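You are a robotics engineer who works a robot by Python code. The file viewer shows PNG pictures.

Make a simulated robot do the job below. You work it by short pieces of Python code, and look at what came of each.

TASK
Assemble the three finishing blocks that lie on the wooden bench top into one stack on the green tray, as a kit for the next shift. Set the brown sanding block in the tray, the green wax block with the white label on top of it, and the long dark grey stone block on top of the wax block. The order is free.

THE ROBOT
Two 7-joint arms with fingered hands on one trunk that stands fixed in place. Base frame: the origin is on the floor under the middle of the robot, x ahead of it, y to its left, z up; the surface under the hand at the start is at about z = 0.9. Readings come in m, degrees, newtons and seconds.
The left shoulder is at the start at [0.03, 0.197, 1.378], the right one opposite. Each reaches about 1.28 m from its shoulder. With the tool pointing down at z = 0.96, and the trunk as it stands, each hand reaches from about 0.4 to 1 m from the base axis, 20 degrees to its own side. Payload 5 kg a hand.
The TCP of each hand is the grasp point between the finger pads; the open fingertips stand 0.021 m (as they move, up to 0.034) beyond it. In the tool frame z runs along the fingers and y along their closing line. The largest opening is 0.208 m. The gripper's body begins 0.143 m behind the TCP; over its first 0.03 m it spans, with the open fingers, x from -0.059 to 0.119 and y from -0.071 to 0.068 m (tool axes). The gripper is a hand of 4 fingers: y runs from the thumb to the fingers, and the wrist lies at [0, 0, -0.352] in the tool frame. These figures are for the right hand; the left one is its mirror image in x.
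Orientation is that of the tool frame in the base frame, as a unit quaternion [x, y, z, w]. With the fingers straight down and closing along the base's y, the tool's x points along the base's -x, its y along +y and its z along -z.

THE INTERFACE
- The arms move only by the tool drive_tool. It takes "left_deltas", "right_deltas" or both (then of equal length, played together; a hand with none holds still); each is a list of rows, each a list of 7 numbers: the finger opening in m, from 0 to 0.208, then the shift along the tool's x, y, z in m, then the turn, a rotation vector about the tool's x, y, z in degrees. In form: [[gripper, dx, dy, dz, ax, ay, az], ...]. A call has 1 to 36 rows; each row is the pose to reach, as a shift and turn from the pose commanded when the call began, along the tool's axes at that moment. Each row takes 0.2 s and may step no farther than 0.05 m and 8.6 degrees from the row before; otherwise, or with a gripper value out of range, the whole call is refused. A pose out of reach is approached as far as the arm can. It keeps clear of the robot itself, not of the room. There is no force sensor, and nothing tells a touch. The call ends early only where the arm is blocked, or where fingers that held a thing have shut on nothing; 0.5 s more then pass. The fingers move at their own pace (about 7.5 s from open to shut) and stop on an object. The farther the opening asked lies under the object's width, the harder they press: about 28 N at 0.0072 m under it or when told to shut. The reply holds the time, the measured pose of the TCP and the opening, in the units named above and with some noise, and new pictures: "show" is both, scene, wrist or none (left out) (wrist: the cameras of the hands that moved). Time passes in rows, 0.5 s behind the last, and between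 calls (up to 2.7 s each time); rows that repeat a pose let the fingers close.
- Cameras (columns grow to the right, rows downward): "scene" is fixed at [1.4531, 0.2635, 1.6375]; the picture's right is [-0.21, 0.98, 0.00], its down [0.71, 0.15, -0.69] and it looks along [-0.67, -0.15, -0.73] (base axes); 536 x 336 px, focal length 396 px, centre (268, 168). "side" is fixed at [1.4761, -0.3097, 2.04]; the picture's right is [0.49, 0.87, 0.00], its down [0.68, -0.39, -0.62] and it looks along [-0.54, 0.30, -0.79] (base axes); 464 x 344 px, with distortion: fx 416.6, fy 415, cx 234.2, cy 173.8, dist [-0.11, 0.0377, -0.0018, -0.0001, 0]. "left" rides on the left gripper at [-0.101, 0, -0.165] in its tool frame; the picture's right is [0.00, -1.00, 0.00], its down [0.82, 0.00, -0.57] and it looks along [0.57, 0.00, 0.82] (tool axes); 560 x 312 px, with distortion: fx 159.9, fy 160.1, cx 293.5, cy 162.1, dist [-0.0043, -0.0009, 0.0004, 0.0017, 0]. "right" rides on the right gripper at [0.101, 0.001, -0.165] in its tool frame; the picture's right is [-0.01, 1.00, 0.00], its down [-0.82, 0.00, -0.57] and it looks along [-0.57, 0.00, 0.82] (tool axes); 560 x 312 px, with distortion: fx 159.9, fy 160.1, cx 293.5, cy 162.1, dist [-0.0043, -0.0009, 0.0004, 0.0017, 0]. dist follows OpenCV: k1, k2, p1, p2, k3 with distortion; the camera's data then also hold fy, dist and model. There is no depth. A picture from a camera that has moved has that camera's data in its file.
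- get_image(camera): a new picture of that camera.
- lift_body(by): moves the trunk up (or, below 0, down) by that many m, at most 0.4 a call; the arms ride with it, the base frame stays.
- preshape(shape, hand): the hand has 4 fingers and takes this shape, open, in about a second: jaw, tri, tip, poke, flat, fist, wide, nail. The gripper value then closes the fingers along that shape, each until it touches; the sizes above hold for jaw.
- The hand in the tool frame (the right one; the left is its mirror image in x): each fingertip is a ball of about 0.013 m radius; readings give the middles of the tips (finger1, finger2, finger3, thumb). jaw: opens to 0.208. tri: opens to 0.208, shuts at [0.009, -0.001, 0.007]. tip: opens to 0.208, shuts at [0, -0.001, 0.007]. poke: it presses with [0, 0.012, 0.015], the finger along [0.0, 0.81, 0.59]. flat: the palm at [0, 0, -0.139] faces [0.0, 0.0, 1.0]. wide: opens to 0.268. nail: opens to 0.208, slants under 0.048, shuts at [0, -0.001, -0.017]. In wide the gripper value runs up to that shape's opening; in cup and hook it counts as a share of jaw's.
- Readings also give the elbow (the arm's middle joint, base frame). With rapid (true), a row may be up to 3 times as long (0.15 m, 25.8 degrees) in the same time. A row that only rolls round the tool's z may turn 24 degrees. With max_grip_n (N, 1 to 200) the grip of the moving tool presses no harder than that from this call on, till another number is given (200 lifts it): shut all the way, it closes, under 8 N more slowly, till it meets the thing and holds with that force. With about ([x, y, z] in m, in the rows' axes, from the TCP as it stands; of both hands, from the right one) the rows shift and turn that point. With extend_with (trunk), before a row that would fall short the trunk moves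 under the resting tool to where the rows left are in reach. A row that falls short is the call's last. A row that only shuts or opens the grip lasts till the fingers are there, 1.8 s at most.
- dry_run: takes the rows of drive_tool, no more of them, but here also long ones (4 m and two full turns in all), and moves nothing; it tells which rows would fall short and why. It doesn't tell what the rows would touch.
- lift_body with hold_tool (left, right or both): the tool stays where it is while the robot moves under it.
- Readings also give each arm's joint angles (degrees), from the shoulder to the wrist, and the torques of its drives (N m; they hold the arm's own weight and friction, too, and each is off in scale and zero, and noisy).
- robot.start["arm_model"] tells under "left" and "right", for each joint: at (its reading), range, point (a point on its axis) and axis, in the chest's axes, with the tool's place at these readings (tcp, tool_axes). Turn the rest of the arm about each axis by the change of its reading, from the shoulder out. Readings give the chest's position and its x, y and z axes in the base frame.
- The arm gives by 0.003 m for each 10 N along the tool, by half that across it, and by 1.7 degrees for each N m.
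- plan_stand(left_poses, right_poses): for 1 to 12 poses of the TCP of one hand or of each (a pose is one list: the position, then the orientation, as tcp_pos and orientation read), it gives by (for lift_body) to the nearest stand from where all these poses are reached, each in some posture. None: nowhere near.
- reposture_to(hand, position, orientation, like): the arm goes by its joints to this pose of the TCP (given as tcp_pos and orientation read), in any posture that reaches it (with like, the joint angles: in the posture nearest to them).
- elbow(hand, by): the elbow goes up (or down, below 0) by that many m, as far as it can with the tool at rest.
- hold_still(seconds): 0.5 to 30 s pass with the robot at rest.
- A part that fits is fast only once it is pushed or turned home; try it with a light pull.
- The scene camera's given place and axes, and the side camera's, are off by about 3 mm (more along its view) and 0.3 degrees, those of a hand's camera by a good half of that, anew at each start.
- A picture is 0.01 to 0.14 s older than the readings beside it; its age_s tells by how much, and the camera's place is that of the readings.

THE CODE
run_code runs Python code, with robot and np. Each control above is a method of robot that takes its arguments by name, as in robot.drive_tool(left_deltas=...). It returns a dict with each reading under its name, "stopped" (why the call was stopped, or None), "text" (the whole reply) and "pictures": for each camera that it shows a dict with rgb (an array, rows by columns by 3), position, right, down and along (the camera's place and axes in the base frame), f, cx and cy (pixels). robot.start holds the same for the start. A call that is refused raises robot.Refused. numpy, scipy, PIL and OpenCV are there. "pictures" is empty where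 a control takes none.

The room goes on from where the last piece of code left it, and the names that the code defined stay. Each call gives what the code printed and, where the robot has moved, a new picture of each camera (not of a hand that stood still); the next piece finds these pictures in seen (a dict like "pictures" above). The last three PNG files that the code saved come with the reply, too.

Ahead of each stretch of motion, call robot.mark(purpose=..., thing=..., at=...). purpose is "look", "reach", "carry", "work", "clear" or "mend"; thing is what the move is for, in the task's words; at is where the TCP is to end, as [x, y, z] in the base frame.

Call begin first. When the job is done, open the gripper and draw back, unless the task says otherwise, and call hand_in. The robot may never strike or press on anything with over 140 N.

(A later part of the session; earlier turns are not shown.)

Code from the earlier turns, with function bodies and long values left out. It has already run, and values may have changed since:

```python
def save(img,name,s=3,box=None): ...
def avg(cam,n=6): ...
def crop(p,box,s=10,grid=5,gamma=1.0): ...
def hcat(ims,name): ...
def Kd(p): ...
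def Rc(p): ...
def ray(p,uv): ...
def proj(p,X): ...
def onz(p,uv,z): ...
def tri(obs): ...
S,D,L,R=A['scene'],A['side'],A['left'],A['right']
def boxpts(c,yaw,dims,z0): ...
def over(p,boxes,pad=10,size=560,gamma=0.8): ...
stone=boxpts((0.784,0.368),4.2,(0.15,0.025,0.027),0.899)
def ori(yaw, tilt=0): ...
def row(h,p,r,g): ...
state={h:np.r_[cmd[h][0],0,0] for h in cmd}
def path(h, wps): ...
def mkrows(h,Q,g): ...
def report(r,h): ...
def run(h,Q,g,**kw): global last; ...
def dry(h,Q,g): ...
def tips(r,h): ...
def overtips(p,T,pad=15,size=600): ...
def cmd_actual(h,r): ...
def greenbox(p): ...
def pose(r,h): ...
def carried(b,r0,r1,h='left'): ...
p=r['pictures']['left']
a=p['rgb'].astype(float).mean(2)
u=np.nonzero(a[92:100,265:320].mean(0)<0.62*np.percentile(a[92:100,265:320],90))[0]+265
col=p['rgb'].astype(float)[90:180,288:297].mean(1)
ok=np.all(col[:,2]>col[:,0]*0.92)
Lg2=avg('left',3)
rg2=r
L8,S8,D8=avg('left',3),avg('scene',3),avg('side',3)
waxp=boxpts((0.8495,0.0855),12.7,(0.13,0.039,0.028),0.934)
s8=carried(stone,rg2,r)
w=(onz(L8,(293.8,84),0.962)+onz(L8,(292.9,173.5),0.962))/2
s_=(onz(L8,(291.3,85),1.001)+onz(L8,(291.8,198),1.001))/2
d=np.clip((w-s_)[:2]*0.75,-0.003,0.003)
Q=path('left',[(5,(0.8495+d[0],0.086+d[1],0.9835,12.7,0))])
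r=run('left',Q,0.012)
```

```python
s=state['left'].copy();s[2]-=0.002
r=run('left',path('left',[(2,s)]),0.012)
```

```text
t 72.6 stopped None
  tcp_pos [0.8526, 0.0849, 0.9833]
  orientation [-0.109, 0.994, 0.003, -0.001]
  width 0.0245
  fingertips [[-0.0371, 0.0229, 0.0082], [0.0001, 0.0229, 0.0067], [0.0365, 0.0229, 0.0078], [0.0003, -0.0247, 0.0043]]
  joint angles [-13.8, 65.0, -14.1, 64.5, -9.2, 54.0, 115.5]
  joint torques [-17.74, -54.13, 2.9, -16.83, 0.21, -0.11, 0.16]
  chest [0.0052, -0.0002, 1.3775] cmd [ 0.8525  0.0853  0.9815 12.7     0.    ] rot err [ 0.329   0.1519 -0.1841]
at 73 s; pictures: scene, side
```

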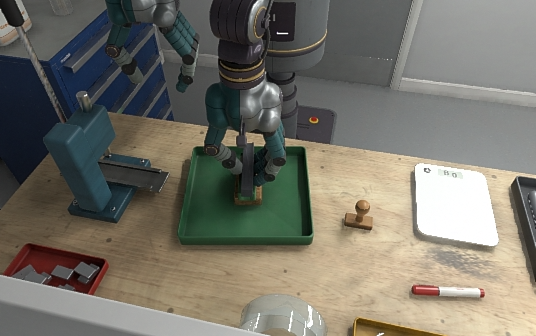

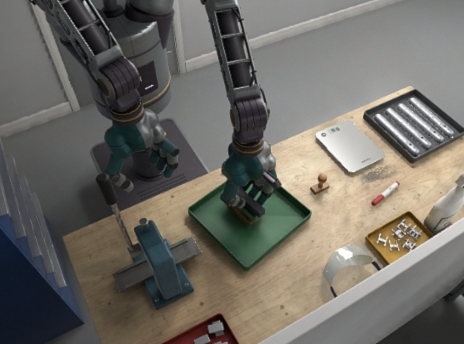

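```python
robot.mark(purpose='clear',thing='long dark grey stone block',at=[0.76,0.28,1.16])
s=state['left'].copy()
Q=path('left',[(5,(s[0]-0.002,s[1]+0.001,1.05,12.7,0)),(15,(0.76,0.28,1.16,12.7,0))])
Q=np.vstack([s,Q])
r=run('left',Q,[0.052]+[0.09]*15)
S9,D9,L9=avg('scene',4),avg('side',4),avg('left',4)
cork=boxpts((0.850,0.086),12.7,(0.108,0.06,0.030),0.904)
waxp=boxpts((0.850,0.086),12.7,(0.13,0.039,0.027),0.934)
stp=boxpts((0.850,0.086),12.7,(0.15,0.025,0.025),0.961)
hcat([crop(S9,(215,130,285,215),8,gamma=0.8),crop(D9,(210,170,285,240),9,gamma=0.8),over(S9,[cork,waxp,stp])],'a.png')
hcat([crop(S,(0,0,536,336),2,grid=50),crop(S9,(0,0,536,336),2,grid=50)],'b.png')
```

```text
t 78.0 stopped None
  tcp_pos [0.7609, 0.2794, 1.1596]
  orientation [-0.109, 0.994, 0.002, 0.0]
  width 0.0887
  fingertips [[-0.0366, 0.0568, 0.0078], [0.0, 0.057, 0.0083], [0.037, 0.0562, 0.0081], [0.0, -0.0601, 0.006]]
  joint angles [-8.5, 38.4, -16.4, 84.1, -12.0, 57.3, 104.5]
  joint torques [-16.28, -45.63, 4.91, -18.08, 0.16, 0.1, 0.13]
  chest [0.0065, -0.0, 1.3761] cmd [ 0.76  0.28  1.16 12.7   0.  ] rot err [ 0.2278  0.0253 -0.1841]
at 78 s; pictures: scene, left, side, a.png
```

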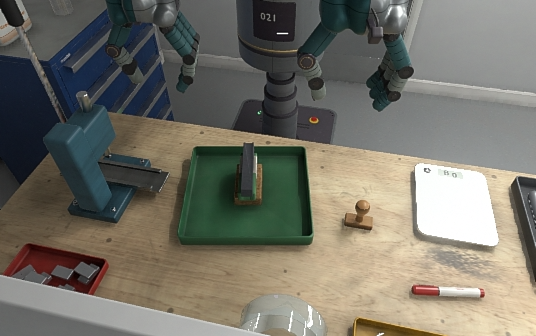

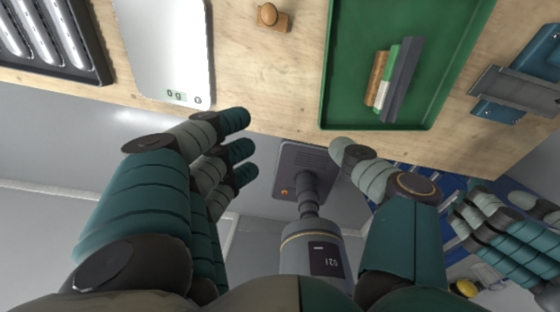

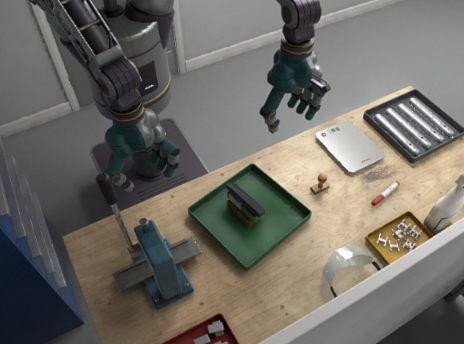

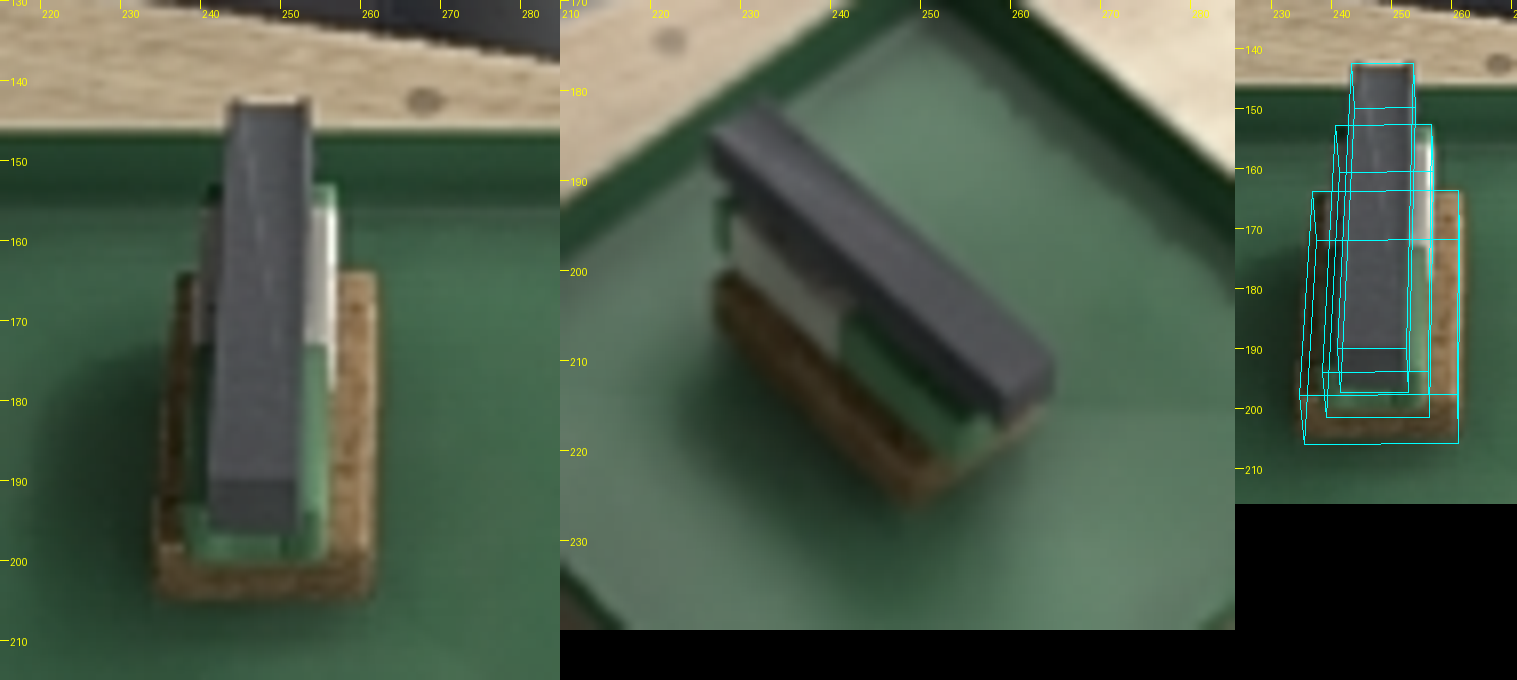

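Request:
hand_in()

```text
Handed in.
```

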